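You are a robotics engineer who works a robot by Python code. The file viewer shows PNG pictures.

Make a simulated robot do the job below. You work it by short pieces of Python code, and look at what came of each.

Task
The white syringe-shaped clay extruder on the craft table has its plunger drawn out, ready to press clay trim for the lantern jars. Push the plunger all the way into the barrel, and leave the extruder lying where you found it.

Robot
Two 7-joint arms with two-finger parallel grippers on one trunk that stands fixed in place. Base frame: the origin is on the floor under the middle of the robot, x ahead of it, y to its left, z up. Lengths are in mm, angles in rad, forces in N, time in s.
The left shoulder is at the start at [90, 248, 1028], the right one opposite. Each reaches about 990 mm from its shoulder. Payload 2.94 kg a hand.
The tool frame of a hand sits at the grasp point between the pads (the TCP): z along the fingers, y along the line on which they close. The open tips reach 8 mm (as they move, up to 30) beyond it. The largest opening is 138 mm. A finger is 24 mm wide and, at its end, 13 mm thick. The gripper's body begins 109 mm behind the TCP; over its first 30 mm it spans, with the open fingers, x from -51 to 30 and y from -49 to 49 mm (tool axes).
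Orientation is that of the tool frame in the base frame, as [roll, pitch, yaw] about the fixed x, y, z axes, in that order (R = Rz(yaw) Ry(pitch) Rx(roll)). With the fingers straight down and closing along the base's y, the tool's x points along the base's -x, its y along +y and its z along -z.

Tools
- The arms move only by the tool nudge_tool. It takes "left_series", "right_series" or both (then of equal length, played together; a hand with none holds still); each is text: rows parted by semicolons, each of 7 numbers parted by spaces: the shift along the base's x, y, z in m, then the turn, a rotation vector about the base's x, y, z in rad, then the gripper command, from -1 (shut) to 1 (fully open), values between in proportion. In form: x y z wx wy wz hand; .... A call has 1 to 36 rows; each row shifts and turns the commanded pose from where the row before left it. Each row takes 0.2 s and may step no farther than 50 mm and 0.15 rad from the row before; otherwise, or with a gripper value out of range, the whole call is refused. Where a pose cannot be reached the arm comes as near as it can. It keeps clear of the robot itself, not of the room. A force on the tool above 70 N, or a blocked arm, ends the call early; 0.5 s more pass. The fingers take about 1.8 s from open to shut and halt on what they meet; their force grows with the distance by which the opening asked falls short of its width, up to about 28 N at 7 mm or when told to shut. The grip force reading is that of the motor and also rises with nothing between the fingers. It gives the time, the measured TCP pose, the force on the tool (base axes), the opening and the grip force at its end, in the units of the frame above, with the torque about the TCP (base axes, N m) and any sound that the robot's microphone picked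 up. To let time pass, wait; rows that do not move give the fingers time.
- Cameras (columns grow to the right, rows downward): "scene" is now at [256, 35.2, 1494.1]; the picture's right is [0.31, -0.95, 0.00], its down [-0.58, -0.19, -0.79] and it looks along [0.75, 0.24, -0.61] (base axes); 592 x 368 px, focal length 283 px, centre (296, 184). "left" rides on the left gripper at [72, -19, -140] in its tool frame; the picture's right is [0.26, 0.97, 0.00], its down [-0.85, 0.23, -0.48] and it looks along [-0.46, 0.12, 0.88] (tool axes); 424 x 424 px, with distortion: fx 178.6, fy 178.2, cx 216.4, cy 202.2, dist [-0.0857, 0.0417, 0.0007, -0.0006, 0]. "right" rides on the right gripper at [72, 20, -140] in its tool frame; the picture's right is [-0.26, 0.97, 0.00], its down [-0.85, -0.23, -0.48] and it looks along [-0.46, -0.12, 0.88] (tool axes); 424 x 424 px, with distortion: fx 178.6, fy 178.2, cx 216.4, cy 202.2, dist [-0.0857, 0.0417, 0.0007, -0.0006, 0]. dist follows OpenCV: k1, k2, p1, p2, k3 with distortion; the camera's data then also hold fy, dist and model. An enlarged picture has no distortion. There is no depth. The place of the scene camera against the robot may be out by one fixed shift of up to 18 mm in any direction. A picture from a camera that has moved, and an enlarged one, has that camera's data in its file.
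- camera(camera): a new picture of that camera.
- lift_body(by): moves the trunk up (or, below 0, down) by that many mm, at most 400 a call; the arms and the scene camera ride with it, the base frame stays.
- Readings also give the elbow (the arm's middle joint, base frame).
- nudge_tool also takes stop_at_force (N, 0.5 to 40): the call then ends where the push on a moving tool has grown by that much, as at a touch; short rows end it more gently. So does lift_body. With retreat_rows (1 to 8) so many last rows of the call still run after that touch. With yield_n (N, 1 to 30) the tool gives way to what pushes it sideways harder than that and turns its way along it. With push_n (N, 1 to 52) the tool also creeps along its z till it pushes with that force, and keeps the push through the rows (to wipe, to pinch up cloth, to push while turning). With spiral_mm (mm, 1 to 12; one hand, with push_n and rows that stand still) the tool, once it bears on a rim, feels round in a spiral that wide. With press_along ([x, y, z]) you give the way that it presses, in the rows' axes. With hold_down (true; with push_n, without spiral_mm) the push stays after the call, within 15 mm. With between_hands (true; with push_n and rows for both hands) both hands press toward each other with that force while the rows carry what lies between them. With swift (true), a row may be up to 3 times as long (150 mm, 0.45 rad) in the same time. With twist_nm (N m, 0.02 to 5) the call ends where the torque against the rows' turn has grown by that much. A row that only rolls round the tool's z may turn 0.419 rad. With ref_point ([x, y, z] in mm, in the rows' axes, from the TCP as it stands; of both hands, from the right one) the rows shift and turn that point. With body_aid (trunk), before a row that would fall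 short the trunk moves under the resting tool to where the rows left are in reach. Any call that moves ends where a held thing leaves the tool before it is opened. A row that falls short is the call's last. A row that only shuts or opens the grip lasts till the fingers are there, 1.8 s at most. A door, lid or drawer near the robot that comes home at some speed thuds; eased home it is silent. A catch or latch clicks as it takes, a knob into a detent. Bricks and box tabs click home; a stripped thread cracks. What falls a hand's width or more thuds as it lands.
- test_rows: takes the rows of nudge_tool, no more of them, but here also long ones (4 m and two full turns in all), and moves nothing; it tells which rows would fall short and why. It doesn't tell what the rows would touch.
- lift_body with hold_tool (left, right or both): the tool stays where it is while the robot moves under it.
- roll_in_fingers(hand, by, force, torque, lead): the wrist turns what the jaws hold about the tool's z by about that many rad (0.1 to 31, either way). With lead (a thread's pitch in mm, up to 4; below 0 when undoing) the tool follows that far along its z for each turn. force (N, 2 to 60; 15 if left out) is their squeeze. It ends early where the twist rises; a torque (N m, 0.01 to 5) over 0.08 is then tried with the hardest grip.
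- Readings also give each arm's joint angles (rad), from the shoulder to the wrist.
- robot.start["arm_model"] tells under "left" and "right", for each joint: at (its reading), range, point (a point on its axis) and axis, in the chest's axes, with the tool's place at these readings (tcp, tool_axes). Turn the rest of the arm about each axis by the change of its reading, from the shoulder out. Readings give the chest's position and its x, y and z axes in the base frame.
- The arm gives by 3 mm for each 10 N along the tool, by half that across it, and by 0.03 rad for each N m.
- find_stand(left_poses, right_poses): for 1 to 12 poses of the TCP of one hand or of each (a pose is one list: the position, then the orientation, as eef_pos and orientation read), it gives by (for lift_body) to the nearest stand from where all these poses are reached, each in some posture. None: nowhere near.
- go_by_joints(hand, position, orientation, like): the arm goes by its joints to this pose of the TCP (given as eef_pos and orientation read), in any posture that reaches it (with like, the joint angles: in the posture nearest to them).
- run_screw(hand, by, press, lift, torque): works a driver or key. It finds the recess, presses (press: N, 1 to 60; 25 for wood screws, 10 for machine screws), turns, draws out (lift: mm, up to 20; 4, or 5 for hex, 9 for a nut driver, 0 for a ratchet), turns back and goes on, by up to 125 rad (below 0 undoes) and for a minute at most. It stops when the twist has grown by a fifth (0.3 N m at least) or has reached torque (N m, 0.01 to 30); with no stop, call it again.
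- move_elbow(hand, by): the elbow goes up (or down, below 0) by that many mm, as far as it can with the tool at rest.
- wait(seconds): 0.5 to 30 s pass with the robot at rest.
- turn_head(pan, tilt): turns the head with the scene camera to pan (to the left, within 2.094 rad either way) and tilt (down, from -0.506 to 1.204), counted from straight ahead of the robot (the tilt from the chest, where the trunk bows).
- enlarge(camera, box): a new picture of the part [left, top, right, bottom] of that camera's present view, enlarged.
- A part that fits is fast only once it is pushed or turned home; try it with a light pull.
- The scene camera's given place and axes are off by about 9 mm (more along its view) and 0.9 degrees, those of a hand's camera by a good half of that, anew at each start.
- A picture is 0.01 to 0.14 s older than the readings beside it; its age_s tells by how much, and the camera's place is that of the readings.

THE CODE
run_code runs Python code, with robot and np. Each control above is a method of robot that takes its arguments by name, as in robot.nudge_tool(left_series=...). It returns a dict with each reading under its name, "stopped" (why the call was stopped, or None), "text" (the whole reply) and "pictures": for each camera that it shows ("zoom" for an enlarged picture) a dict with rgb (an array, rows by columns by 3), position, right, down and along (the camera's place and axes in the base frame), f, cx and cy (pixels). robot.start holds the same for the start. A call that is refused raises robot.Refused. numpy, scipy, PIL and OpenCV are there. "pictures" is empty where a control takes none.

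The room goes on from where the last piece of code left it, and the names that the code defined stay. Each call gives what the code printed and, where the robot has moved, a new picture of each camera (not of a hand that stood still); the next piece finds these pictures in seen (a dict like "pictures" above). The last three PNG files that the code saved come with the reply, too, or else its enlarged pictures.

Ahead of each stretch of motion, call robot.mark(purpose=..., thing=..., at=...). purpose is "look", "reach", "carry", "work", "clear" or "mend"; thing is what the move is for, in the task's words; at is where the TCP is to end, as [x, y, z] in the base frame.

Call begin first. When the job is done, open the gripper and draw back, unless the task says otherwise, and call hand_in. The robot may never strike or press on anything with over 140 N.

Request:
begin()

```text
The code runs in /workdir/runs/start0.
t: 0.0
left_eef_pos: [368.3, 471.2, 983.9]
left_orientation: [3.141, 0.001, -3.138]
left_force: [-0.1, 0.2, -0.4]
left_torque: [-0.01, -0.03, 0.0]
left_grip_width: 138.1
left_finger_force: 0.1
left_joint angles: [-0.382, 1.62, 1.265, 2.274, 2.119, -2.011, 0.782]
left_elbow: [88.5, 621.1, 1076.1]
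right_eef_pos: [507.1, 54.6, 956.5]
right_orientation: [-3.141, 0.0, 3.141]
right_force: [-0.8, 0.3, 0.5]
right_torque: [0.02, 0.0, -0.02]
right_grip_width: 137.9
right_finger_force: 0.0
right_joint angles: [1.784, 0.557, -0.852, 1.955, 1.801, -1.944, 1.829]
right_elbow: [495.7, -279.6, 1081.3]
trunk travel left (down, up): [-200.0, 534.0]
chest position: [77.7, 0.0, 1029.5]
chest axes: [[0.9763, 0.0003, -0.2166], [-0.0004, 1.0, -0.0005], [0.2166, 0.0006, 0.9763]]
head pan, tilt: [0.316, 0.66]
at 0 s; pictures: scene, right, left
```

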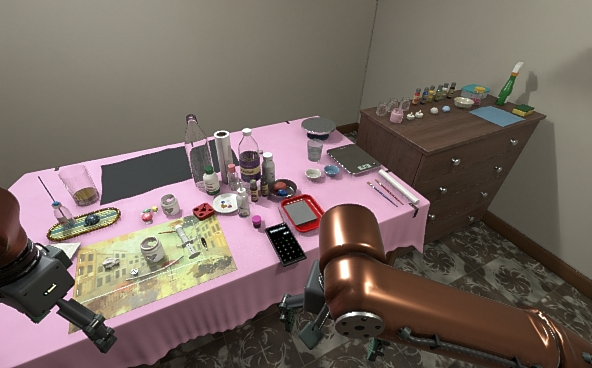

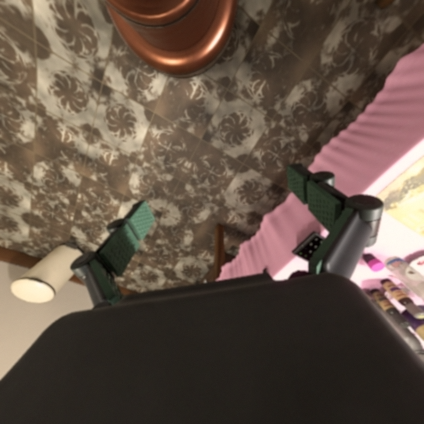

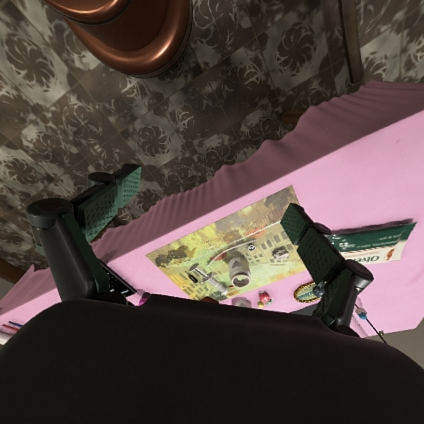

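```python
from PIL import Image
print(robot.start.keys())
for k,v in robot.start['pictures'].items():
    print(k,{a:b for a,b in v.items() if a!='rgb'})
print(robot.start['arm_model'])
def sv(r,name,key='zoom'):
    p=r['pictures'][key]; Image.fromarray(np.asarray(p['rgb']).astype('uint8')).save(name); return p
z1=sv(robot.enlarge(camera='scene',box=[60,180,260,330]),'z1.png')
z2=sv(robot.enlarge(camera='scene',box=[160,205,230,275]),'z2.png')
z3=sv(robot.enlarge(camera='left',box=[160,220,280,320]),'z3.png')
for z in (z1,z2,z3): print(z['rgb'].shape,{a:b for a,b in z.items() if a!='rgb'})
```

```text
dict_keys(['stopped', 'text', 't', 'left_eef_pos', 'left_orientation', 'left_force', 'left_torque', 'left_grip_width', 'left_finger_force', 'left_joint angles', 'left_elbow', 'right_eef_pos', 'right_orientation', 'right_force', 'right_torque', 'right_grip_width', 'right_finger_force', 'right_joint angles', 'right_elbow', 'trunk travel left (down, up)', 'chest position', 'chest axes', 'head pan, tilt', 'pictures', 'arm_model'])
scene {'position': array([ 256. ,   35.2, 1494.1]), 'right': array([ 3.106e-01, -9.505e-01,  3.000e-04]), 'down': array([-0.5835, -0.1909, -0.7893]), 'along': array([ 0.7504,  0.245 , -0.614 ]), 'f': 283.0, 'cx': 296.0, 'cy': 184.0, 'age_s': 0.019}
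right {'position': array([ 436. ,   72.3, 1096.5]), 'right': array([ 2.611e-01,  9.654e-01, -5.000e-04]), 'down': array([ 0.8496, -0.2295,  0.4749]), 'along': array([ 0.4584, -0.1243, -0.8801]), 'f': 178.6, 'cx': 216.4, 'cy': 202.2, 'fy': 178.2, 'dist': array([-0.0857,  0.0417,  0.0007, -0.0006,  0.    ]), 'model': 'radial', 'age_s': 0.046}
left {'position': array([ 295.6,  452.4, 1122.8]), 'right': array([-2.612e-01,  9.653e-01,  3.000e-04]), 'down': array([0.8495, 0.2298, 0.475 ]), 'along': array([ 0.4585,  0.1243, -0.88  ]), 'f': 178.6, 'cx': 216.4, 'cy': 202.2, 'fy': 178.2, 'dist': array([-0.0857,  0.0417,  0.0007, -0.0006,  0.    ]), 'model': 'radial', 'age_s': 0.051}
{'left': {'at': [-0.38188, 1.61949, 1.26536, 2.27399, 2.11796, -2.0101, 0.78208], 'range': [[-1.15192, 2.96706], [-0.40143, 2.56563], [-2.56563, 2.56563], [0.03491, 2.51327], [-2.86234, 2.86234], [-2.00713, 2.00713], [-3.00197, 3.00197]], 'point': [[19.5, 174.4, 0.1], [11.4, 247.9, 1.6], [0.9, 359.5, 9.1], [-3.6, 620.1, 51.2], [66.1, 573.7, 130.1], [236.9, 470.3, 270.3], [248.8, 470.3, 216.6]], 'axis': [[0.0002, -0.9552, -0.296], [0.9281, 0.1104, -0.3556], [0.0928, -0.9935, -0.0662], [0.7767, 0.1138, -0.6195], [-0.5353, 0.6377, -0.5539], [-0.6877, -0.7098, -0.1527], [-0.2164, -0.0005, 0.9763]], 'slides': [False, False, False, False, False, False, False], 'tcp': [292.5, 470.4, 19.3], 'tool_axes': [[-0.9763, -0.0006, -0.2164], [-0.0007, 1.0, 0.0003], [0.2164, 0.0005, -0.9763]]}, 'right': {'at': [1.7846, 0.55641, -0.8512, 1.95442, 1.80118, -1.94499, 1.82823], 'range': [[-1.15192, 2.96706], [-0.40143, 2.56563], [-2.56563, 2.56563], [0.03491, 2.51327], [-2.86234, 2.86234], [-2.00713, 2.00713], [-3.00197, 3.00197]], 'point': [[19.6, -175.4, -0.1], [40.9, -241.6, 25.2], [147.1, -262.0, 55.7], [396.3, -281.1,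 140.7], [390.2, -176.3, 187.7], [379.0, 51.9, 273.3], [390.9, 51.9, 219.6]], 'axis': [[0.0, -0.9555, 0.2951], [0.2126, -0.2883, -0.9336], [0.9452, -0.1816, 0.2713], [-0.3232, -0.4028, 0.8564], [-0.3109, 0.8999, 0.3059], [0.944, 0.2549, 0.2095], [0.2166, 0.0005, -0.9763]], 'slides': [False, False, False, False, False, False, False], 'tcp': [434.6, 52.0, 22.4], 'tool_axes': [[-0.9763, -0.0003, -0.2166], [-0.0004, 1.0, 0.0004], [0.2166, 0.0005, -0.9763]]}}
(368, 592, 3) {'position': array([ 256. ,   35.2, 1494.1]), 'right': array([ 3.106e-01, -9.505e-01,  3.000e-04]), 'down': array([-0.5835, -0.1909, -0.7893]), 'along': array([ 0.7504,  0.245 , -0.614 ]), 'f': 694.2, 'cx': 629.7, 'cy': 9.8, 'age_s': 0.019}
(368, 592, 3) {'position': array([ 256. ,   35.2, 1494.1]), 'right': array([ 3.106e-01, -9.505e-01,  3.000e-04]), 'down': array([-0.5835, -0.1909, -0.7893]), 'along': array([ 0.7504,  0.245 , -0.614 ]), 'f': 1487.6, 'cx': 827.0, 'cy': -110.4, 'age_s': 0.019}
(424, 424, 3) {'position': array([ 295.6,  452.4, 1122.8]), 'right': array([-2.612e-01,  9.653e-01,  3.000e-04]), 'down': array([0.8495, 0.2298, 0.475 ]), 'along': array([ 0.4585,  0.1243, -0.88  ]), 'f': 608.9, 'cx': 198.9, 'cy': -27.1, 'age_s': 0.051}
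at 0 s; pictures: z1.png, z2.png, z3.png
```

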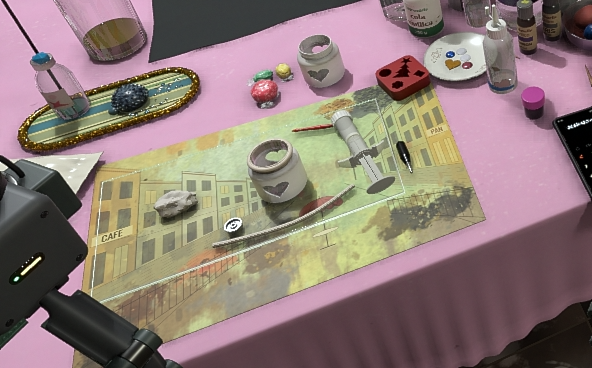

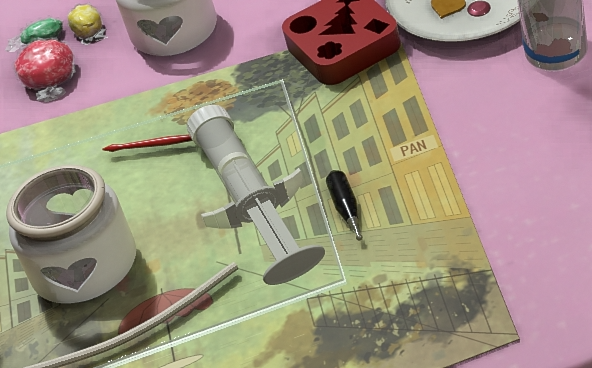

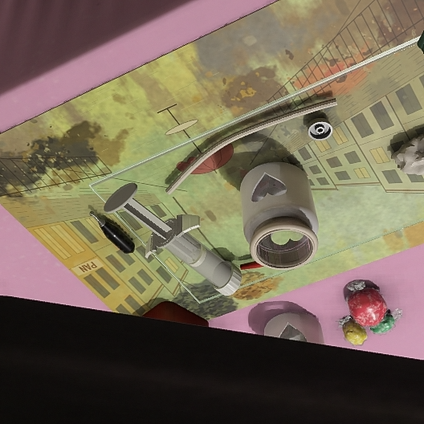

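```python
def sv(r,name,key='zoom',up=2):
    p=r['pictures'][key]; im=Image.fromarray(np.asarray(p['rgb']).astype('uint8'))
    im.resize((im.width*up,im.height*up),Image.LANCZOS).save(name); return p
zs=sv(robot.enlarge(camera='scene',box=[166,220,218,264]),'z1.png')
zl=sv(robot.enlarge(camera='left',box=[182,260,237,310]),'z2.png')
for z in (zs,zl): print(z['rgb'].shape,{a:b for a,b in z.items() if a!='rgb'})
```

```text
(368, 592, 3) {'position': array([ 256. ,   35.2, 1494.1]), 'right': array([ 3.106e-01, -9.505e-01,  3.000e-04]), 'down': array([-0.5835, -0.1909, -0.7893]), 'along': array([ 0.7504,  0.245 , -0.614 ]), 'f': 2366.6, 'cx': 1165.8, 'cy': -301.1, 'age_s': 0.019}
(424, 424, 3) {'position': array([ 295.6,  452.4, 1122.8]), 'right': array([-2.612e-01,  9.653e-01,  3.000e-04]), 'down': array([0.8495, 0.2298, 0.475 ]), 'along': array([ 0.4585,  0.1243, -0.88  ]), 'f': 1338.5, 'cx': 264.9, 'cy': -423.1, 'age_s': 0.051}
at 0 s; pictures: z1.png, z2.png
```

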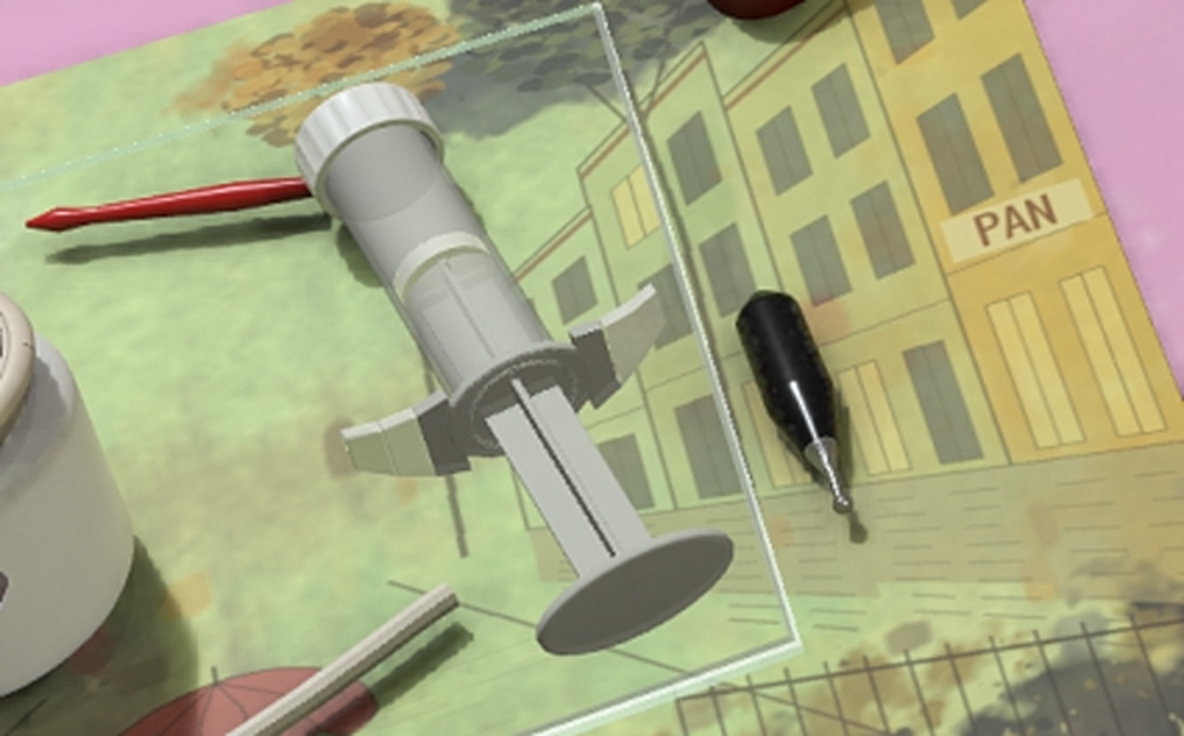

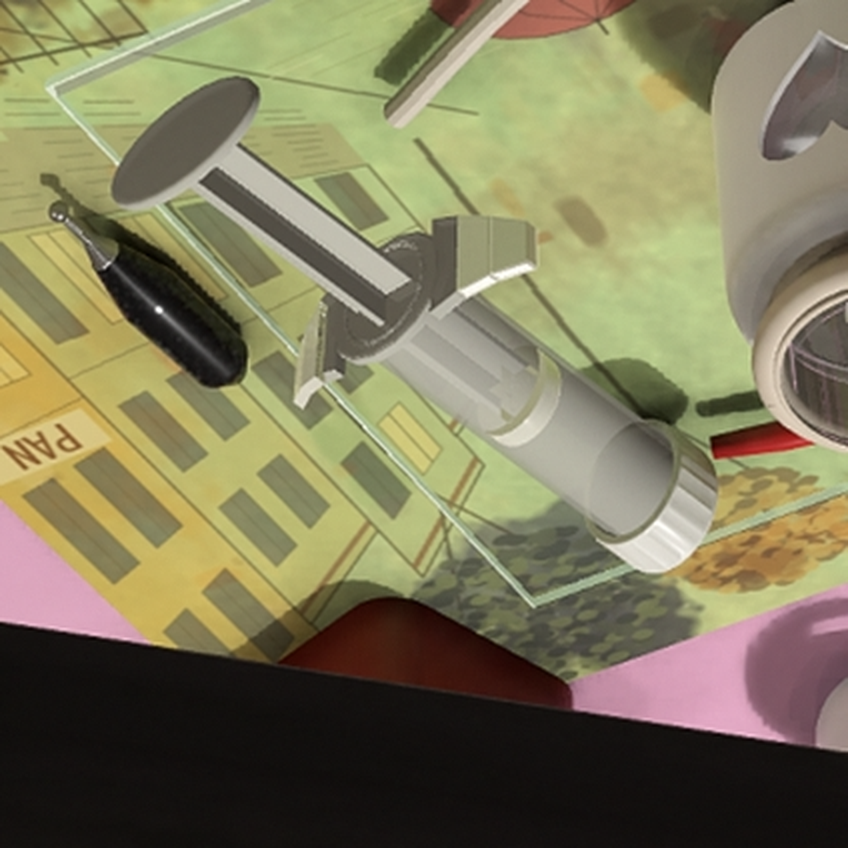

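```python
def ray(p,u,v,up=2):
    u=(u+0.5)/up-0.5; v=(v+0.5)/up-0.5
    d=p['along']+p['right']*(u-p['cx'])/p['f']+p['down']*(v-p['cy'])/p.get('fy',p['f'])
    return np.array(p['position'],float), d/np.linalg.norm(d)
def tri(*rays):
    A=np.zeros((3,3));b=np.zeros(3)
    for o,d in rays:
        M=np.eye(3)-np.outer(d,d);A+=M;b+=M@o
    x=np.linalg.solve(A,b)
    return x,[np.linalg.norm(np.cross(x-o,d)) for o,d in rays]
def onz(r,z):
    o,d=r; return o+d*(z-o[2])/d[2]
def proj(p,X,up=2):
    d=np.array(X)-p['position']; z=d@p['along']
    return np.array([(p['cx']+p['f']*(d@p['right'])/z+0.5)*up-0.5,(p['cy']+p.get('fy',p['f'])*(d@p['down'])/z+0.5)*up-0.5])
np.set_printoptions(precision=1,suppress=True)
pts={'disc':((635,594),(184,141)),'ball':((841,505),(58,211)),'gl_near':((797,642),(50,90)),'gl_far':((598,6),(533,603)),
'wingL':((343,432),(536,265)),'wingR':((652,286),(303,405)),'strip':((450,595),(393,118)),'flange':((517,400),(385,297)),'cap':((368,145),(655,497)),'piston':((445,280),(515,400))}
for k,(a,b) in pts.items():
    x,e=tri(ray(zs,*a),ray(zl,*b)); print(k,x,np.array(e))
```

```text
disc [675.2 493.8 794.7] [3.7 3.7]
ball [711.6 476.3 783.7] [3.6 3.6]
gl_near [684.  469.2 780.8] [3.2 3.2]
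gl_far [811.4 595.9 779.1] [6.5 6.5]
wingL [686.2 561.6 799.5] [5.4 5.4]
wingR [737.1 530.1 796.8] [4.9 4.9]
strip [668.2 529.7 787.9] [4.2 4.2]
flange [704.9 538.1 796.4] [5.1 5.1]
cap [751.7 604.4 794.1] [6.9 6.9]
piston [725.8 568.4 796.7] [5.3 5.3]
at 0 s; pictures: none, as the robot has not moved
```

```python
from scipy.spatial.transform import Rotation as Rot
np.set_printoptions(precision=3,suppress=True)
def Rz(a): return Rot.from_euler('z',a).as_matrix()
def Ry(a): return Rot.from_euler('y',a).as_matrix()
def Rx(a): return Rot.from_euler('x',a).as_matrix()
R0=np.diag([-1.,1,-1])
def eul(R): return list(Rot.from_matrix(R).as_euler('xyz'))
def Rh(yaw,tilt,roll=0):  # tilt>0: fingers point forward along yaw
    return Rz(yaw)@Ry(-tilt)@R0@Rz(roll)
yaw=np.radians(55); ax=np.array([np.cos(yaw),np.sin(yaw),0])
bar=np.array([725,567,797.]); d0=np.array([668,484,797.]); d1=np.array([700,531,797.])
for tl in (0,-15,15):
  for roll in (0,np.pi):
    print('L',tl,roll,robot.find_stand(left_poses=[list(bar)+eul(Rh(yaw,np.radians(tl),roll))])['text'])
for tr in (30,45,60,75):
  for roll in (0,np.pi/2,np.pi):
    R=Rh(yaw,np.radians(tr),roll)
    print('R',tr,roll,robot.find_stand(right_poses=[list(d0)+eul(R),list(d1)+eul(R)])['text'])
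```

```text
L 0 0 by: -200.0
L 0 3.141592653589793 by: -200.0
L -15 0 by: None
L -15 3.141592653589793 by: None
L 15 0 by: -200.0
L 15 3.141592653589793 by: -200.0
R 30 0 by: None
R 30 1.5707963267948966 by: None
R 30 3.141592653589793 by: None
R 45 0 by: None
R 45 1.5707963267948966 by: None
R 45 3.141592653589793 by: None
R 60 0 by: -200.0
R 60 1.5707963267948966 by: -200.0
R 60 3.141592653589793 by: -200.0
R 75 0 by: -200.0
R 75 1.5707963267948966 by: -200.0
R 75 3.141592653589793 by: -200.0
at 0 s; pictures: scene
```

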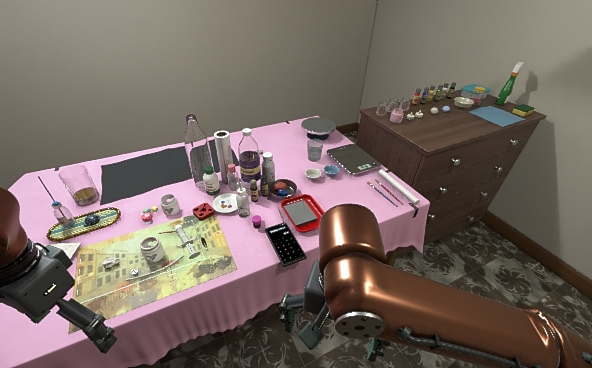

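```python
st=robot.start
def pose(r,h): return np.array(r[h+'_eef_pos'],float), Rot.from_euler('xyz',r[h+'_orientation']).as_matrix()
def row(p0,Ra,p1,Rb,g):
    w=Rot.from_matrix(Rb@Ra.T).as_rotvec(); d=(np.array(p1)-p0)/1000
    return ' '.join('%.5f'%v for v in list(d)+list(w)+[g])
pl,Rl=pose(st,'left'); pr,Rr=pose(st,'right')
for tl in (0,15,30,45):
    r=robot.test_rows(left_series=row(pl,Rl,bar,Rh(yaw,np.radians(tl)),0)); print(tl,r['text'])
    print(robot.find_stand(left_poses=[list(bar)+eul(Rh(yaw,np.radians(tl)))])['text'])
for tr in (60,75):
    r=robot.test_rows(right_series=row(pr,Rr,d1,Rh(yaw,np.radians(tr)),0)); print(tr,r['text'])
za=sv(robot.enlarge(camera='scene',box=[130,170,290,290]),'z1.png')
zb=sv(robot.enlarge(camera='left',box=[100,170,330,330]),'z2.png')
```

```text
0 left hand would fall short: row 1 (row 1: joint 1, 2 at its end (1 is at the shoulder); short by 36.0 mm and 0.087 rad; another posture of the arm reaches the last pose; with body_aid the robot looks for a place from which the rows are in reach)
by: -200.0
15 every row is in reach
by: -200.0
30 every row is in reach
by: -100.0
45 every row is in reach
by: 0.0
60 right hand would fall short: row 1 (row 1: joint 2 at its end (1 is at the shoulder); short by 20.0 mm and 0.052 rad; the last pose is in reach with the trunk moved by -50.0 mm; with body_aid the robot looks for a place from which the rows are in reach)
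75 right hand would fall short: row 1 (row 1: joint 2 at its end (1 is at the shoulder); short by 16.0 mm and 0.052 rad; the last pose is in reach with the trunk moved by -150.0 mm; with body_aid the robot looks for a place from which the rows are in reach)
at 0 s; pictures: scene, z1.png, z2.png
```

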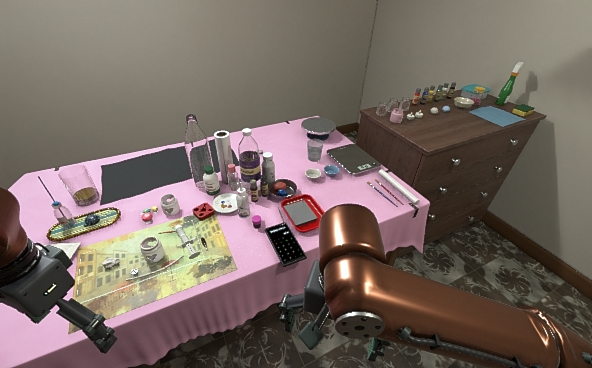

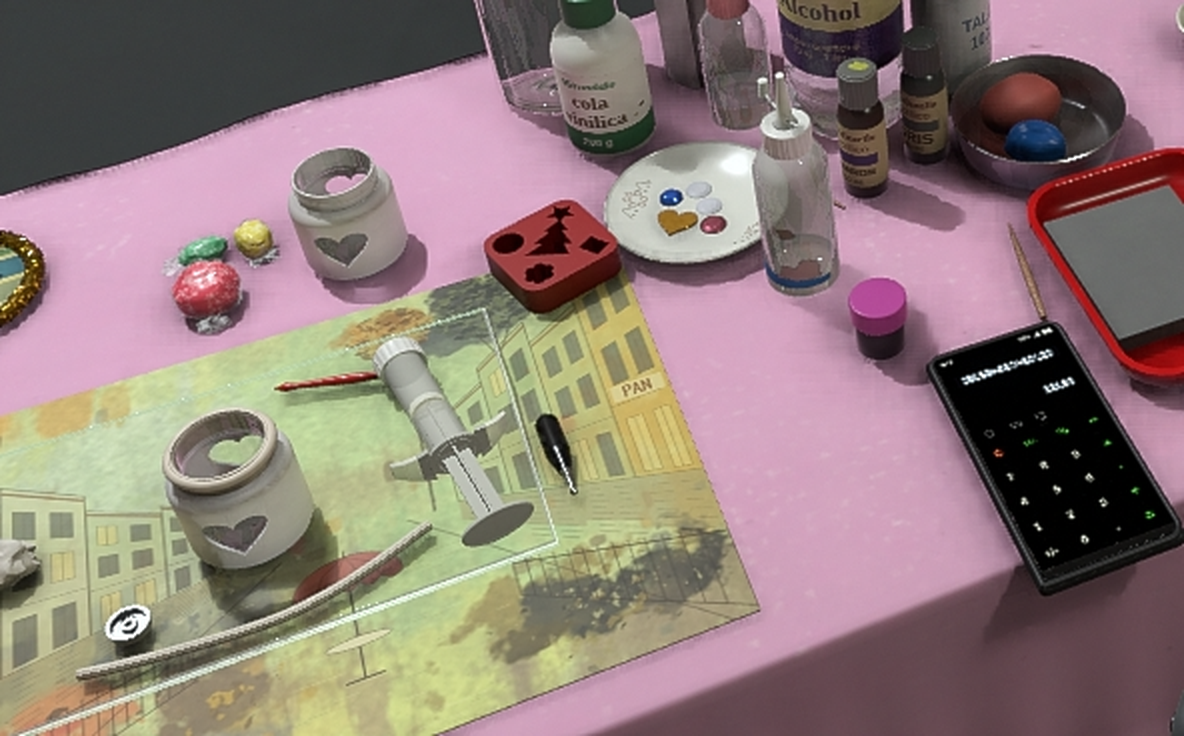

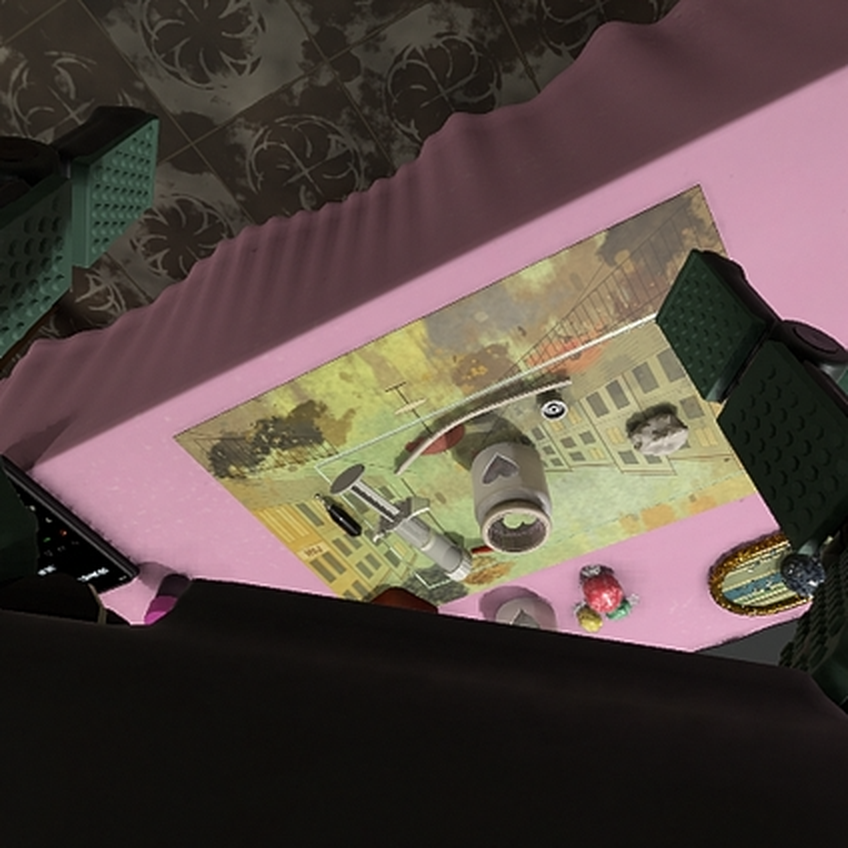

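```python
np.set_printoptions(precision=1,suppress=True)
for nm,uv in {'edge1':(1010,572),'edge2':(700,700),'matc':(760,610),'phone':(1040,590),'phone2':(930,365),'pink':(880,350),'glue':(800,275),'mould':(545,312),'jar2':(355,260),'jar':(252,535),'redtip':(277,388),'redend':(378,378)}.items():
    print(nm,onz(ray(za,*uv),779))
print('jar top',tri(ray(za,221,447),ray(zb,516,527)))
print('mat corner',tri(ray(za,760,610),ray(zb,174,436)))
for uv in [(40,465),(400,295),(840,75)]: print('edge L',onz(ray(zb,*uv),779))
for z in (700,830,950,1100):
    out=[]
    for x in range(960,1400,40):
        t=robot.find_stand(left_poses=[[x,248,z]+eul(Rh(0,np.pi/2))])['text']; out.append((x,t[4:]))
        if 'None' in t: break
    print(z,out)
```

```text
edge1 [742.  250.8 779. ]
edge2 [631.4 361.4 779. ]
matc [683.9 357.8 779. ]
phone [736.7 233.1 779. ]
phone2 [857.1 342.5 779. ]
pink [858.9 373.6 779. ]
glue [899.4 443.3 779. ]
mould [826.3 569.  779. ]
jar2 [828.7 700.4 779. ]
jar [644.3 621.6 779. ]
redtip [730.1 676.1 779. ]
redend [753.5 628.1 779. ]
jar top (array([643.7, 612.3, 839.6]), [np.float64(7.744250891165355), np.float64(7.744250891165345)])
mat corner (array([685.8, 359.3, 773.1]), [np.float64(1.5616394608806363), np.float64(1.561639460880736)])
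edge L [734.3 264.1 779. ]
edge L [513.6 492.1 779. ]
edge L [314.7 687.9 779. ]
solution.py:74: UserWarning: Gimbal lock detected. Setting third angle to zero since it is not possible to uniquely determine all angles.
700 [(960, '-200.0'), (1000, '-200.0'), (1040, '-200.0'), (1080, '-200.0'), (1120, '-200.0'), (1160, 'None')]
830 [(960, '-100.0'), (1000, '-200.0'), (1040, '-200.0'), (1080, '-200.0'), (1120, '-200.0'), (1160, 'None')]
950 [(960, '-100.0'), (1000, '-200.0'), (1040, '-200.0'), (1080, '-200.0'), (1120, '-200.0'), (1160, 'None')]
1100 [(960, '-200.0'), (1000, '-200.0'), (1040, '-200.0'), (1080, '-200.0'), (1120, 'None')]
at 0 s; pictures: scene
```

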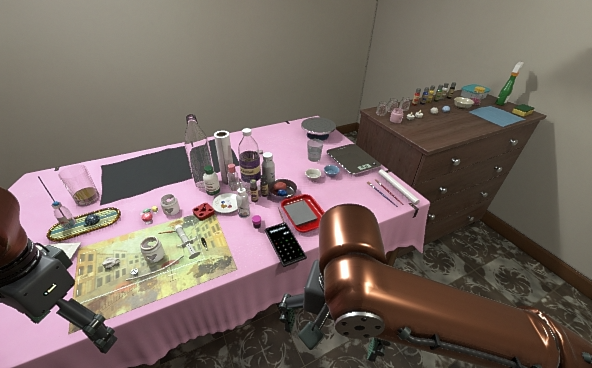

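```python
import warnings; warnings.filterwarnings('ignore')
from scipy.optimize import least_squares
np.set_printoptions(precision=2,suppress=True,linewidth=160)
AM=robot.start['arm_model']
def fk(h,q,cp,cR):
    m=AM[h]; R=np.eye(3); t=np.zeros(3); P=[]
    for i in range(7):
        a=np.array(m['axis'][i]); a=a/np.linalg.norm(a); p=np.array(m['point'][i])
        P.append(cp+cR@(R@p+t))
        Ri=Rot.from_rotvec(a*(q[i]-m['at'][i])).as_matrix()
        t=R@(p-Ri@p)+t; R=R@Ri
    return cp+cR@(R@np.array(m['tcp'])+t), cR@R@np.array(m['tool_axes']).T, P
def chest(r): return np.array(r['chest position'],float), np.array(r['chest axes'],float).T
c0=chest(st)
for h in ('left','right'):
    p,R,P=fk(h,st[h+'_joint angles'],*c0); print(p,eul(R),P[3])
def ik(h,p,R,c,q0,w=0.02,marg=0.05):
    rg=np.array(AM[h]['range']); lo=rg[:,0]+marg; hi=rg[:,1]-marg
    q0=np.clip(q0,lo+1e-3,hi-1e-3)
    def f(q):
        pp,RR,_=fk(h,q,*c)
        return np.r_[(pp-p)/100,Rot.from_matrix(RR@R.T).as_rotvec()*3,w*(q-q0)]
    s=least_squares(f,q0,bounds=(lo,hi))
    pp,RR,P=fk(h,s.x,*c)
    return s.x,np.linalg.norm(pp-p),np.linalg.norm(Rot.from_matrix(RR@R.T).as_rotvec()),P[3]
# threshold probing
def thr(z,test,lo=700,hi=1300):
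    for i in range(8):
        m=(lo+hi)/2; t=robot.find_stand(left_poses=[[m,248,z]+eul(Rh(0,np.pi/2-0.01))])['text']
        if test(t): hi=m
        else: lo=m
    return lo
for z in (600,750,900,1050,1200):
    print(z,thr(z,lambda t:'None' in t,900,1250))
```

```text
[366.97 470.43 984.63] [np.float64(3.141255193621531), np.float64(-0.0020267813203347362), np.float64(-3.1413165119409183)] [  85.13  620.11 1080.11]
[506.85  52.02 956.73] [np.float64(3.141510633845865), np.float64(-0.0004056286402416287), np.float64(3.141209743614172)] [ 495.18 -281.16 1080.98]
600 1099.609375
750 1132.421875
900 1131.0546875
1050 1098.2421875
1200 1029.8828125
at 0 s; pictures: scene
```

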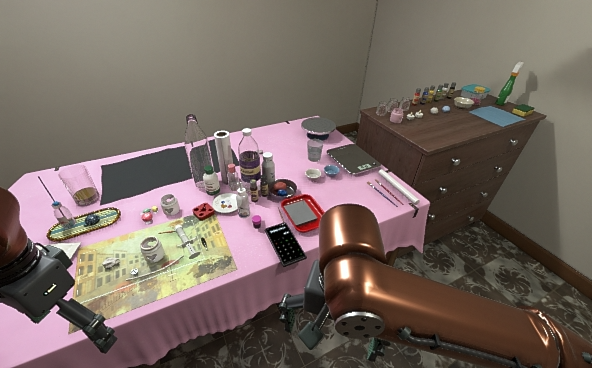

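```python
def cguess(by):
    f=-by/200
    return np.array([77.7+58*f,0,1029.5+by]), Ry(0.218+0.16*f)
def track(h,p0,Ra,p1,Rb,ca,cb,q0,n=15):
    q=np.array(q0,float); w=Rot.from_matrix(Rb@Ra.T).as_rotvec(); worst=0
    for i in range(1,n+1):
        f=i/n; c=cguess(ca+(cb-ca)*f)
        q,e,er,el=ik(h,p0+(p1-p0)*f,Rot.from_rotvec(w*f).as_matrix()@Ra,c,q); worst=max(worst,e)
    return q,round(e,1),round(er,3),el,round(worst,1)
for by in (0,-100,-200):
  for tl in (0,10,20):
    for roll in (0,np.pi):
        R=Rh(yaw,np.radians(tl),roll)
        print('L',by,tl,round(roll,1),*track('left',pl,Rl,bar+[0,0,15],R,0,by,st['left_joint angles']))
for by in (-100,-200):
  for tr in (55,65,75):
    for roll in (0,np.pi/2,-np.pi/2,np.pi):
        R=Rh(yaw,np.radians(tr),roll)
        print('R',by,tr,round(roll,1),*track('right',pr,Rr,d1-30*R[:,2],R,0,by,st['right_joint angles']))
```

```text
L 0 0 0 [-1.1   2.52  0.96  1.11  2.18 -1.19  1.03] 27.5 0.075 [ 339.97  487.75 1162.06] 27.5
L 0 0 3.1 [-1.1   2.52  0.96  1.11  2.18 -1.19 -2.11] 27.4 0.075 [ 339.97  487.75 1162.06] 27.4
L 0 10 0 [-1.1   2.52  0.96  1.2   2.   -1.11  1.18] 10.0 0.026 [ 340.    487.67 1162.16] 10.0
L 0 10 3.1 [-1.1   2.52  0.96  1.2   2.   -1.11 -1.97] 9.9 0.026 [ 340.    487.67 1162.16] 9.9
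L 0 20 0 [-1.04  2.52  0.86  1.35  1.8  -1.    1.39] 0.0 0.0 [ 336.32  485.92 1173.13] 0.0
L 0 20 3.1 [-1.08  2.5   0.93  1.36  1.76 -1.03 -1.75] 0.0 0.0 [ 333.8   492.11 1166.33] 0.0
L -100 0 0 [-1.03  2.52  1.22  0.89  2.07 -1.55  0.98] 0.1 0.0 [ 377.62  479.08 1062.08] 0.1
L -100 0 3.1 [-1.03  2.52  1.22  0.89  2.07 -1.55 -2.17] 0.0 0.0 [ 377.59  479.07 1062.15] 0.0
L -100 10 0 [-0.83  2.43  0.97  1.21  1.99 -1.34  1.15] 0.0 0.0 [ 343.61  496.34 1093.22] 0.0
L -100 10 3.1 [-0.88  2.41  1.05  1.22  1.95 -1.36 -1.98] 0.0 0.0 [ 342.53  501.48 1086.31] 0.0
L -100 20 0 [-0.77  2.35  0.93  1.46  1.75 -1.25  1.37] 0.0 0.0 [ 318.86  514.88 1097.2 ] 0.0
L -100 20 3.1 [-0.82  2.34  1.    1.46  1.72 -1.27 -1.77] 0.0 0.0 [ 318.3   519.25 1090.41] 0.0
L -200 0 0 [-0.73  2.46  1.15  0.89  2.06 -1.73  0.98] 0.0 0.0 [ 384.16  480.67 1000.  ] 0.0
L -200 0 3.1 [-0.75  2.45  1.21  0.89  2.03 -1.74 -2.15] 0.0 0.0 [384.14 483.42 996.06] 0.0
L -200 10 0 [-0.63  2.33  1.13  1.22  1.89 -1.61  1.16] 0.0 0.0 [ 346.42  511.68 1004.08] 0.0
L -200 10 3.1 [-0.67  2.32  1.19  1.22  1.86 -1.62 -1.97] 0.0 0.0 [347.1  514.35 999.02] 0.0
L -200 20 0 [-0.59  2.25  1.11  1.46  1.7  -1.54  1.32] 0.0 0.0 [321.61 531.77 999.54] 0.0
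L -200 20 3.1 [-0.64  2.24  1.18  1.45  1.68 -1.55 -1.82] 0.0 0.0 [322.68 534.18 994.15] 0.0
R -100 55 0 [ 2.01 -0.22 -1.27  0.82  0.95 -0.74  0.77] 0.0 0.0 [437.22   5.3  934.39] 0.0
R -100 55 1.6 [ 1.93 -0.28 -1.08  0.79  0.8  -0.82  2.23] 0.0 0.0 [428.88  12.21 909.37] 0.0
R -100 55 -1.6 [ 2.13 -0.18 -1.49  0.85  1.12 -0.63 -0.69] 0.0 0.0 [438.73   3.1  967.88] 0.0
R -100 55 3.1 [ 2.36 -0.35 -2.09  0.38  2.81 -0.47  2.95] 22.3 0.174 [381.32  55.26 994.6 ] 22.3
R -100 65 0 [ 1.9  -0.15 -1.35  0.97  0.57 -0.62  1.09] 0.0 0.0 [458.44 -25.77 901.78] 0.0
R -100 65 1.6 [ 1.75 -0.24 -1.07  0.94  0.44 -0.73  2.39] 0.0 0.0 [438.71 -13.48 854.2 ] 0.0
R -100 65 -1.6 [ 2.11 -0.1  -1.71  0.99  0.64 -0.45 -0.09] 0.0 0.0 [459.01 -23.09 968.07] 0.0
R -100 65 3.1 [ 2.33 -0.35 -2.11  0.47  2.81 -0.2   2.95] 34.4 0.159 [385.8   52.83 986.05] 34.4
R -100 75 0 [ 1.77 -0.14 -1.36  0.97  0.12 -0.53  1.38] 0.0 0.0 [459.67 -40.27 859.45] 0.0
R -100 75 1.6 [ 1.56 -0.28 -1.    0.96  0.08 -0.59  2.47] 0.0 0.0 [422.21 -21.14 798.68] 0.0
R -100 75 -1.6 [ 2.03 -0.09 -1.77  0.97  0.08 -0.44  0.41] 0.0 0.0 [467.73 -35.02 940.42] 0.0
R -100 75 3.1 [ 1.46 -0.35 -0.53  0.93  0.64 -0.54  2.95] 38.7 0.256 [405.83 -15.93 777.91] 38.7
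R -200 55 0 [ 2.22 -0.15 -1.14  0.91  1.   -0.9   0.76] 0.0 0.0 [467.59   2.64 884.66] 0.0
R -200 55 1.6 [ 2.15 -0.2  -1.    0.89  0.88 -0.97  2.26] 0.0 0.0 [462.9   10.44 862.14] 0.0
R -200 55 -1.6 [ 2.3  -0.11 -1.31  0.93  1.15 -0.81 -0.74] 0.0 0.0 [467.18  -3.05 913.71] 0.0
R -200 55 3.1 [ 2.55 -0.35 -2.03  0.2   2.81 -0.72  2.95] 29.3 0.196 [387.69  67.29 922.34] 33.4
R -200 65 0 [ 2.1  -0.08 -1.23  1.1   0.69 -0.79  1.03] 0.0 0.0 [493.57 -28.48 854.53] 0.0
R -200 65 1.6 [ 1.98 -0.17 -1.01  1.07  0.56 -0.9   2.41] 0.0 0.0 [481.19 -13.85 808.74] 0.0
R -200 65 -1.6 [ 2.29 -0.01 -1.53  1.13  0.82 -0.62 -0.29] 0.0 0.0 [489.3  -34.15 917.91] 0.0
R -200 65 3.1 [ 2.52 -0.35 -2.04  0.27  2.81 -0.5   2.95] 48.7 0.189 [392.18  65.72 915.41] 48.7
R -200 75 0 [ 2.   -0.05 -1.29  1.16  0.33 -0.7   1.28] 0.0 0.0 [503.55 -45.24 818.97] 0.0
R -200 75 1.6 [ 1.81 -0.19 -0.99  1.13  0.23 -0.8   2.49] 0.0 0.0 [477.14 -23.88 752.27] 0.0
R -200 75 -1.6 [ 2.26  0.02 -1.66  1.17  0.35 -0.55  0.18] 0.0 0.0 [499.99 -47.16 905.98] 0.0
R -200 75 3.1 [ 1.64 -0.35 -0.39  1.04  0.6  -0.76  2.95] 47.7 0.304 [441.52  -1.54 708.55] 47.7
at 0 s; pictures: none, as the robot has not moved
```

```python
for by in (-100,-200):
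    print(by,track('left',pl,Rl,pl,Rl,0,by,st['left_joint angles']))
    print(by,track('right',pr,Rr,pr,Rr,0,by,st['right_joint angles']))
q=sv(robot.enlarge(camera='scene',box=[40,280,130,362]),'z1.png')
q2=sv(robot.enlarge(camera='scene',box=[270,255,400,368]),'z2.png')
q3=sv(robot.enlarge(camera='right',box=[270,140,400,280]),'z3.png')
```

```text
-100 (array([-1.1 ,  1.6 ,  2.14,  2.18,  2.27, -1.96,  0.7 ]), np.float64(19.0), np.float64(0.071), array([  67.45,  601.77, 1050.02]), np.float64(19.0))
-100 (array([ 2.1 ,  0.63, -0.84,  1.86,  2.03, -1.96,  1.86]), np.float64(0.0), np.float64(0.0), array([ 506.28, -273.84, 1070.45]), np.float64(0.0))
-200 (array([-1.1 ,  1.5 ,  2.4 ,  2.13,  2.37, -1.96,  0.68]), np.float64(60.3), np.float64(0.233), array([ 62.83, 595.05, 952.54]), np.float64(60.3))
-200 (array([ 2.47,  0.7 , -0.94,  1.69,  2.25, -1.96,  1.79]), np.float64(0.0), np.float64(0.0), array([ 487.82, -270.16, 1065.12]), np.float64(0.0))
at 0 s; pictures: z1.png, z2.png, z3.png
```

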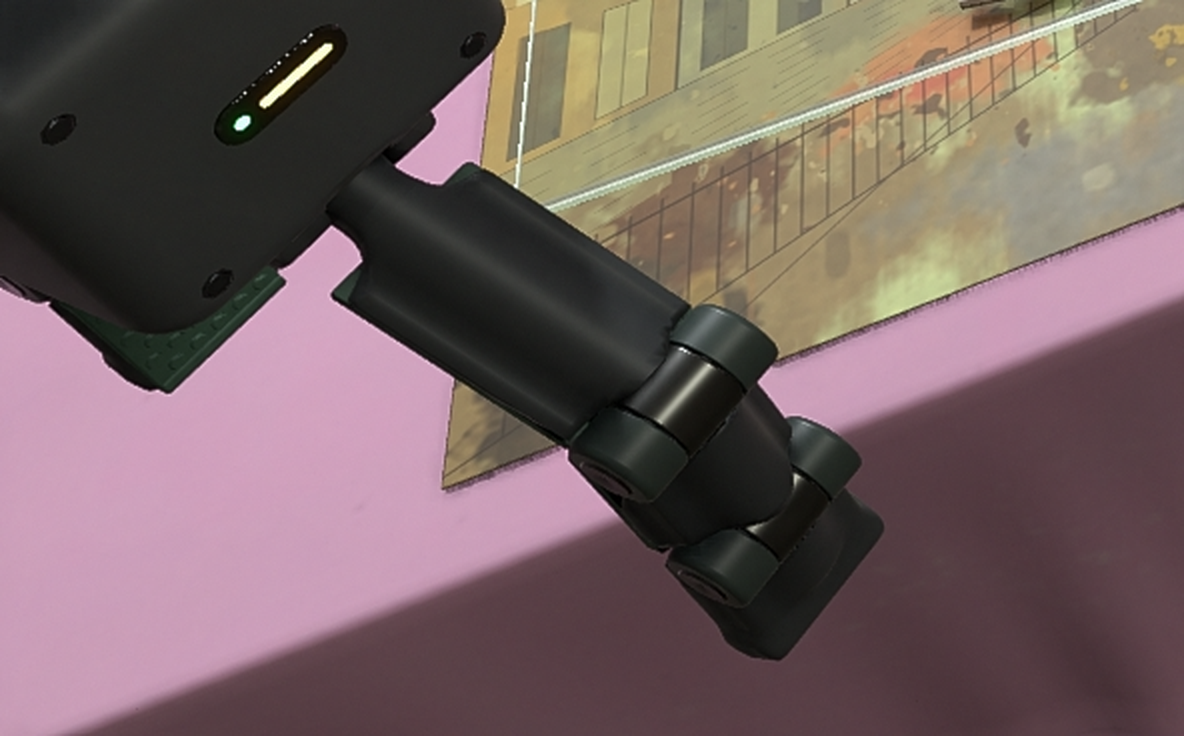

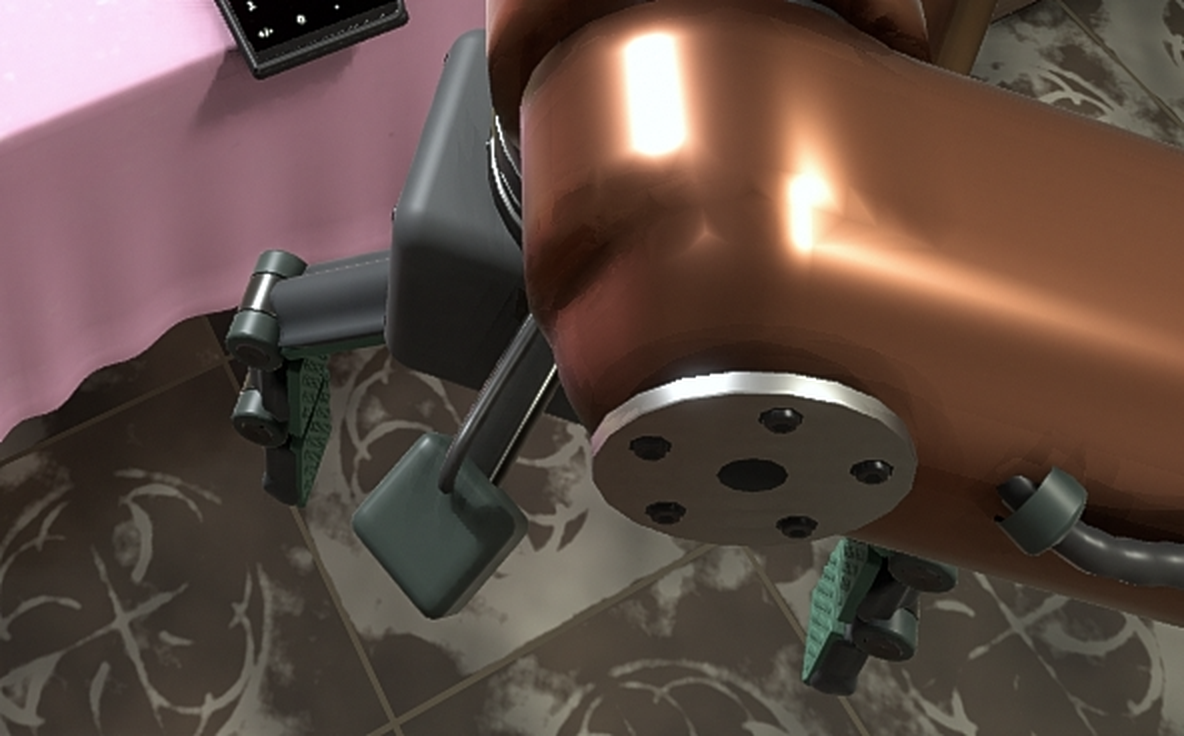

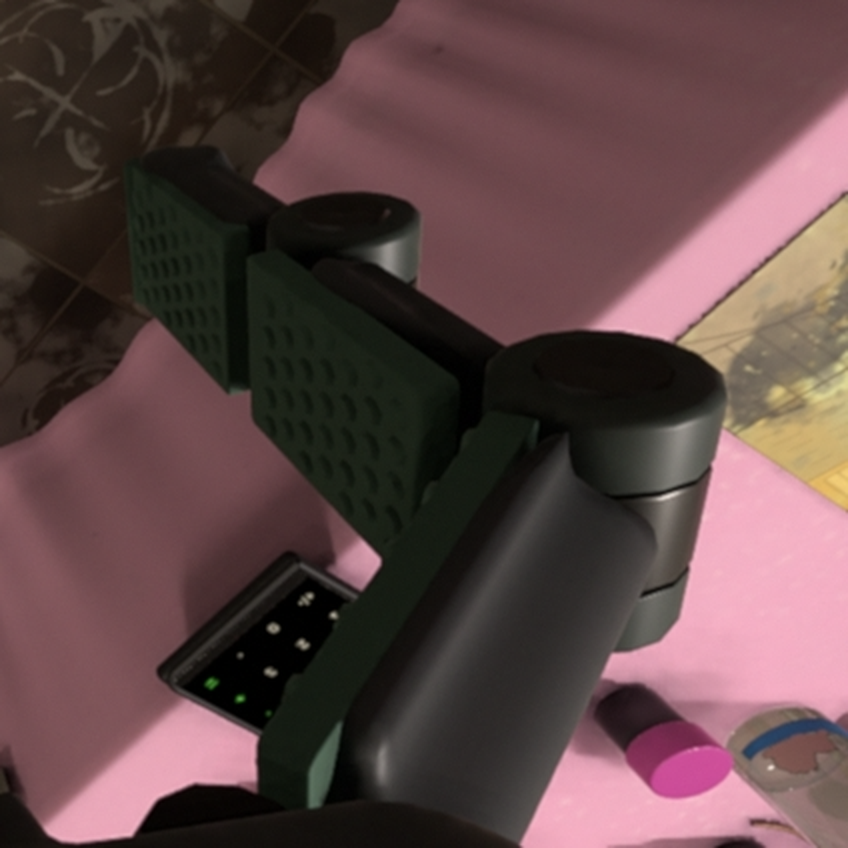

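```python
def gcmd(w): return float(np.clip(w/138*2-1,-1,1))
def ease(n):
    t=np.arange(n+1)/n; v=np.minimum(np.minimum((t[1:]-0.5/n),(1-t[1:]+0.5/n))/0.25,1); s=np.r_[0,np.cumsum(v)]; return s/s[-1]
def series(p0,Ra,p1,Rb,g0,g1,n,ctrl=None,gfrac=1.0):
    s=ease(n); w=Rot.from_matrix(Rb@Ra.T).as_rotvec(); p0=np.array(p0,float); p1=np.array(p1,float)
    if ctrl is None: P=[p0+(p1-p0)*f for f in s]
    else: P=[(1-f)**2*p0+2*f*(1-f)*np.array(ctrl,float)+f*f*p1 for f in s]
    rows=[]
    for i in range(n):
        d=(P[i+1]-P[i])/1000; ww=w*(s[i+1]-s[i]); g=g0+(g1-g0)*min(1,(i+1)/(n*gfrac))
        rows.append(' '.join('%.5f'%v for v in list(d)+list(ww)+[g]))
    return '; '.join(rows)
RL=Rh(yaw,np.radians(5)); RR=Rh(yaw,np.radians(57))
for Li in ([640,520,920],[660,530,910],[680,535,905]):
    q,*o=track('left',pl,Rl,np.array(Li,float),RL,0,0,st['left_joint angles']); print(Li,q,o)
    print('   ',track('left',np.array(Li,float),RL,np.array(Li,float),RL,0,-200,q))
    print(robot.test_rows(left_series=series(pl,Rl,Li,RL,1,gcmd(60),14))['text'])
for Ri in ([570,343,870],[595,380,860]):
    q,*o=track('right',pr,Rr,np.array(Ri,float),RR,0,0,st['right_joint angles']); print(Ri,q,o)
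    print('   ',track('right',np.array(Ri,float),RR,np.array(Ri,float),RR,0,-200,q))
    print(robot.test_rows(right_series=series(pr,Rr,Ri,RR,1,-1,14))['text'])
print(robot.find_stand(left_poses=[[728,571,812]+eul(RL),[728,571,880]+eul(RL)],right_poses=[list(d1-30*RR[:,2])+eul(RR),list(d0-30*RR[:,2])+eul(RR)])['text'])
for b in (57,60,63):
    R=Rh(yaw,np.radians(b)); print(b,robot.find_stand(right_poses=[list(d1-30*R[:,2])+eul(R)])['text'])
```

```text
[640, 520, 920] [-0.78  2.33  0.94  1.48  2.02 -1.38  1.29] [np.float64(0.0), np.float64(0.0), array([ 270.84,  520.59, 1210.18]), np.float64(0.0)]
    (array([-0.31,  2.26,  1.11,  1.34,  2.  , -1.91,  1.28]), np.float64(0.0), np.float64(0.0), array([ 299.29,  522.89, 1032.68]), np.float64(0.0))
every row is in reach
[660, 530, 910] [-0.84  2.39  0.94  1.37  2.05 -1.36  1.23] [np.float64(0.0), np.float64(0.0), array([ 291.18,  507.43, 1207.1 ]), np.float64(0.0)]
    (array([-0.35,  2.3 ,  1.07,  1.25,  2.01, -1.86,  1.22]), np.float64(0.0), np.float64(0.0), array([ 313.01,  511.98, 1036.3 ]), np.float64(0.0))
every row is in reach
[680, 535, 905] [-0.89  2.46  0.95  1.26  2.09 -1.35  1.17] [np.float64(0.0), np.float64(0.0), array([ 312.06,  492.61, 1202.09]), np.float64(0.0)]
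    (array([-0.39,  2.37,  1.05,  1.15,  2.02, -1.83,  1.16]), np.float64(0.0), np.float64(0.0), array([ 330.3 ,  496.89, 1040.25]), np.float64(0.0))
every row is in reach
[570, 343, 870] [ 1.62  0.24 -1.35  1.81  0.48 -1.04  1.2 ] [np.float64(0.0), np.float64(0.0), array([ 487.32, -184.87,  971.11]), np.float64(0.0)]
    (array([ 2.06,  0.29, -1.04,  1.91,  0.85, -1.33,  1.15]), np.float64(0.0), np.float64(0.0), array([ 546.34, -153.55,  885.83]), np.float64(0.0))
every row is in reach
[595, 380, 860] [ 1.65  0.16 -1.36  1.63  0.5  -0.95  1.17] [np.float64(0.0), np.float64(0.0), array([ 480.75, -151.34,  972.78]), np.float64(0.0)]
    (array([ 2.08,  0.22, -1.08,  1.75,  0.83, -1.24,  1.1 ]), np.float64(0.0), np.float64(0.0), array([ 539.45, -127.86,  884.36]), np.float64(0.0))
every row is in reach
by: -200.0
57 by: -200.0
60 by: -200.0
63 by: -200.0
at 0 s; pictures: scene
```

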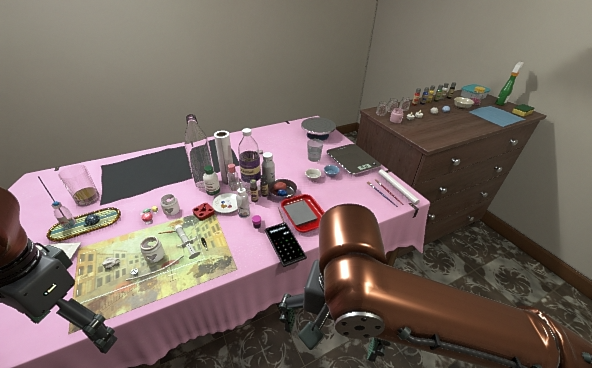

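```python
Li=np.array([682,530,905.]); Ri=np.array([590,372,862.])
robot.mark(purpose='reach',thing='clay extruder',at=list(Li))
r=robot.nudge_tool(left_series=series(pl,Rl,Li,RL,1,gcmd(56),14),right_series=series(pr,Rr,Ri,RR,1,-1,14,gfrac=0.85))
print(r['text'])
pics1=r['pictures']
if r['stopped'] is None:
    robot.mark(purpose='reach',thing='clay extruder',at=list(Li))
    r=robot.lift_body(by=-200,hold_tool='both'); print(r['text'])
```

```text
t: 4.2
left_eef_pos: [681.2, 530.4, 905.8]
left_orientation: [3.14, 0.083, -2.188]
left_force: [-0.7, 0.3, -0.3]
left_torque: [-0.02, 0.01, 0.02]
left_grip_width: 56.2
left_finger_force: 0.1
left_joint angles: [-0.897, 2.461, 0.958, 1.26, 2.091, -1.353, 1.171]
left_elbow: [313.7, 491.0, 1201.3]
right_eef_pos: [590.7, 368.0, 863.2]
right_orientation: [3.139, 0.994, -2.19]
right_force: [-0.5, -0.5, 0.1]
right_torque: [0.01, 0.05, -0.02]
right_grip_width: 0.0
right_finger_force: 22.0
right_joint angles: [1.693, 0.206, -1.412, 1.686, 0.503, -0.93, 1.25]
right_elbow: [485.9, -163.9, 994.1]
left joints allow a turn about the tool's z of: [4.189, -1.92]
right joints allow a turn about the tool's z of: [2.618, -6.283]
trunk travel left (down, up): [-200.0, 534.0]
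chest position: [78.9, 1.0, 1031.1]
chest axes: [[0.9766, -0.0002, -0.215], [0.0, 1.0, -0.0008], [0.215, 0.0008, 0.9766]]
head pan, tilt: [0.316, 0.66]
t: 8.1
left_eef_pos: [734.4, 549.1, 888.1]
left_orientation: [3.11, 0.087, -2.099]
left_force: [-0.2, -0.4, -0.6]
left_torque: [0.01, 0.03, 0.0]
left_grip_width: 56.2
left_finger_force: 0.0
left_joint angles: [-0.051, 2.077, 1.194, 1.482, 1.873, -2.054, 1.421]
left_elbow: [298.3, 560.1, 997.2]
right_eef_pos: [596.3, 369.8, 867.0]
right_orientation: [3.093, 1.028, -2.191]
right_force: [-0.9, 0.7, 0.1]
right_torque: [-0.05, 0.01, -0.04]
right_grip_width: 0.0
right_finger_force: 22.4
right_joint angles: [2.365, 0.223, -1.089, 2.026, 0.796, -1.445, 1.361]
right_elbow: [555.4, -101.2, 945.4]
trunk travel left (down, up): [0.0, 734.0]
chest position: [270.7, 1.8, 824.5]
chest axes: [[0.8183, -0.0011, -0.5747], [0.0007, 1.0, -0.001], [0.5747, 0.0005, 0.8183]]
head pan, tilt: [0.316, 0.66]
the left hand was carried 56.0 mm aside
at 8 s; pictures: scene, right, left
```

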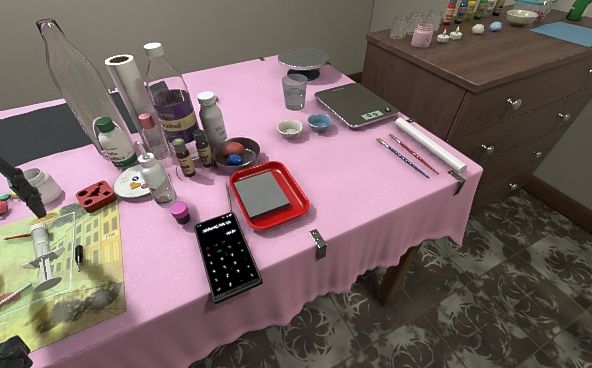

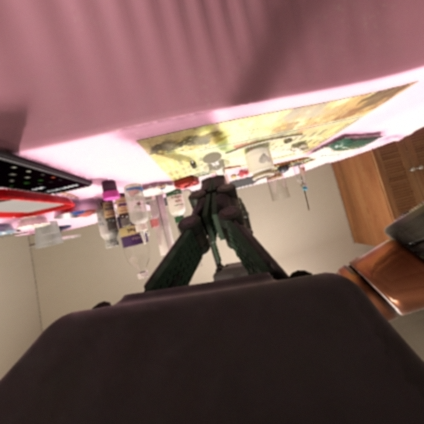

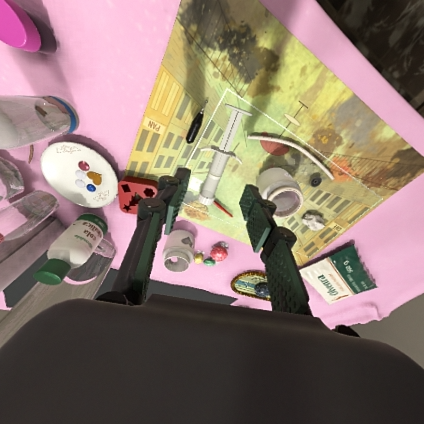

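```python
r2=r
pics2=dict(seen)
l2=sv(robot.enlarge(camera='left',box=[165,85,285,225]),'z1.png')
s2=sv(robot.enlarge(camera='scene',box=[0,205,100,305]),'z2.png')
r2z=sv(robot.enlarge(camera='right',box=[175,135,255,215]),'z3.png')
for z in (l2,s2,r2z): print({a:b for a,b in z.items() if a!='rgb'})
```

```text
{'position': array([ 712.4,  464.4, 1018.7]), 'right': array([-0.97,  0.26,  0.01]), 'down': array([0.22, 0.8 , 0.56]), 'along': array([ 0.13,  0.54, -0.83]), 'f': 520.8, 'cx': 185.2, 'cy': 356.5, 'age_s': 0.023}
{'position': array([ 606.7,   35.1, 1216.3]), 'right': array([ 0.31, -0.95, -0.04]), 'down': array([-0.67, -0.19, -0.71]), 'along': array([ 0.67,  0.24, -0.7 ]), 'f': 1041.3, 'cx': 1089.3, 'cy': -77.3, 'age_s': 0.024}
{'position': array([492.9, 247.6, 876.9]), 'right': array([-0.73,  0.64,  0.25]), 'down': array([ 0.23, -0.11,  0.97]), 'along': array([ 0.65,  0.76, -0.06]), 'f': 930.6, 'cx': 219.3, 'cy': 356.6, 'age_s': 0.018}
at 8 s; pictures: z1.png, z2.png, z3.png
```

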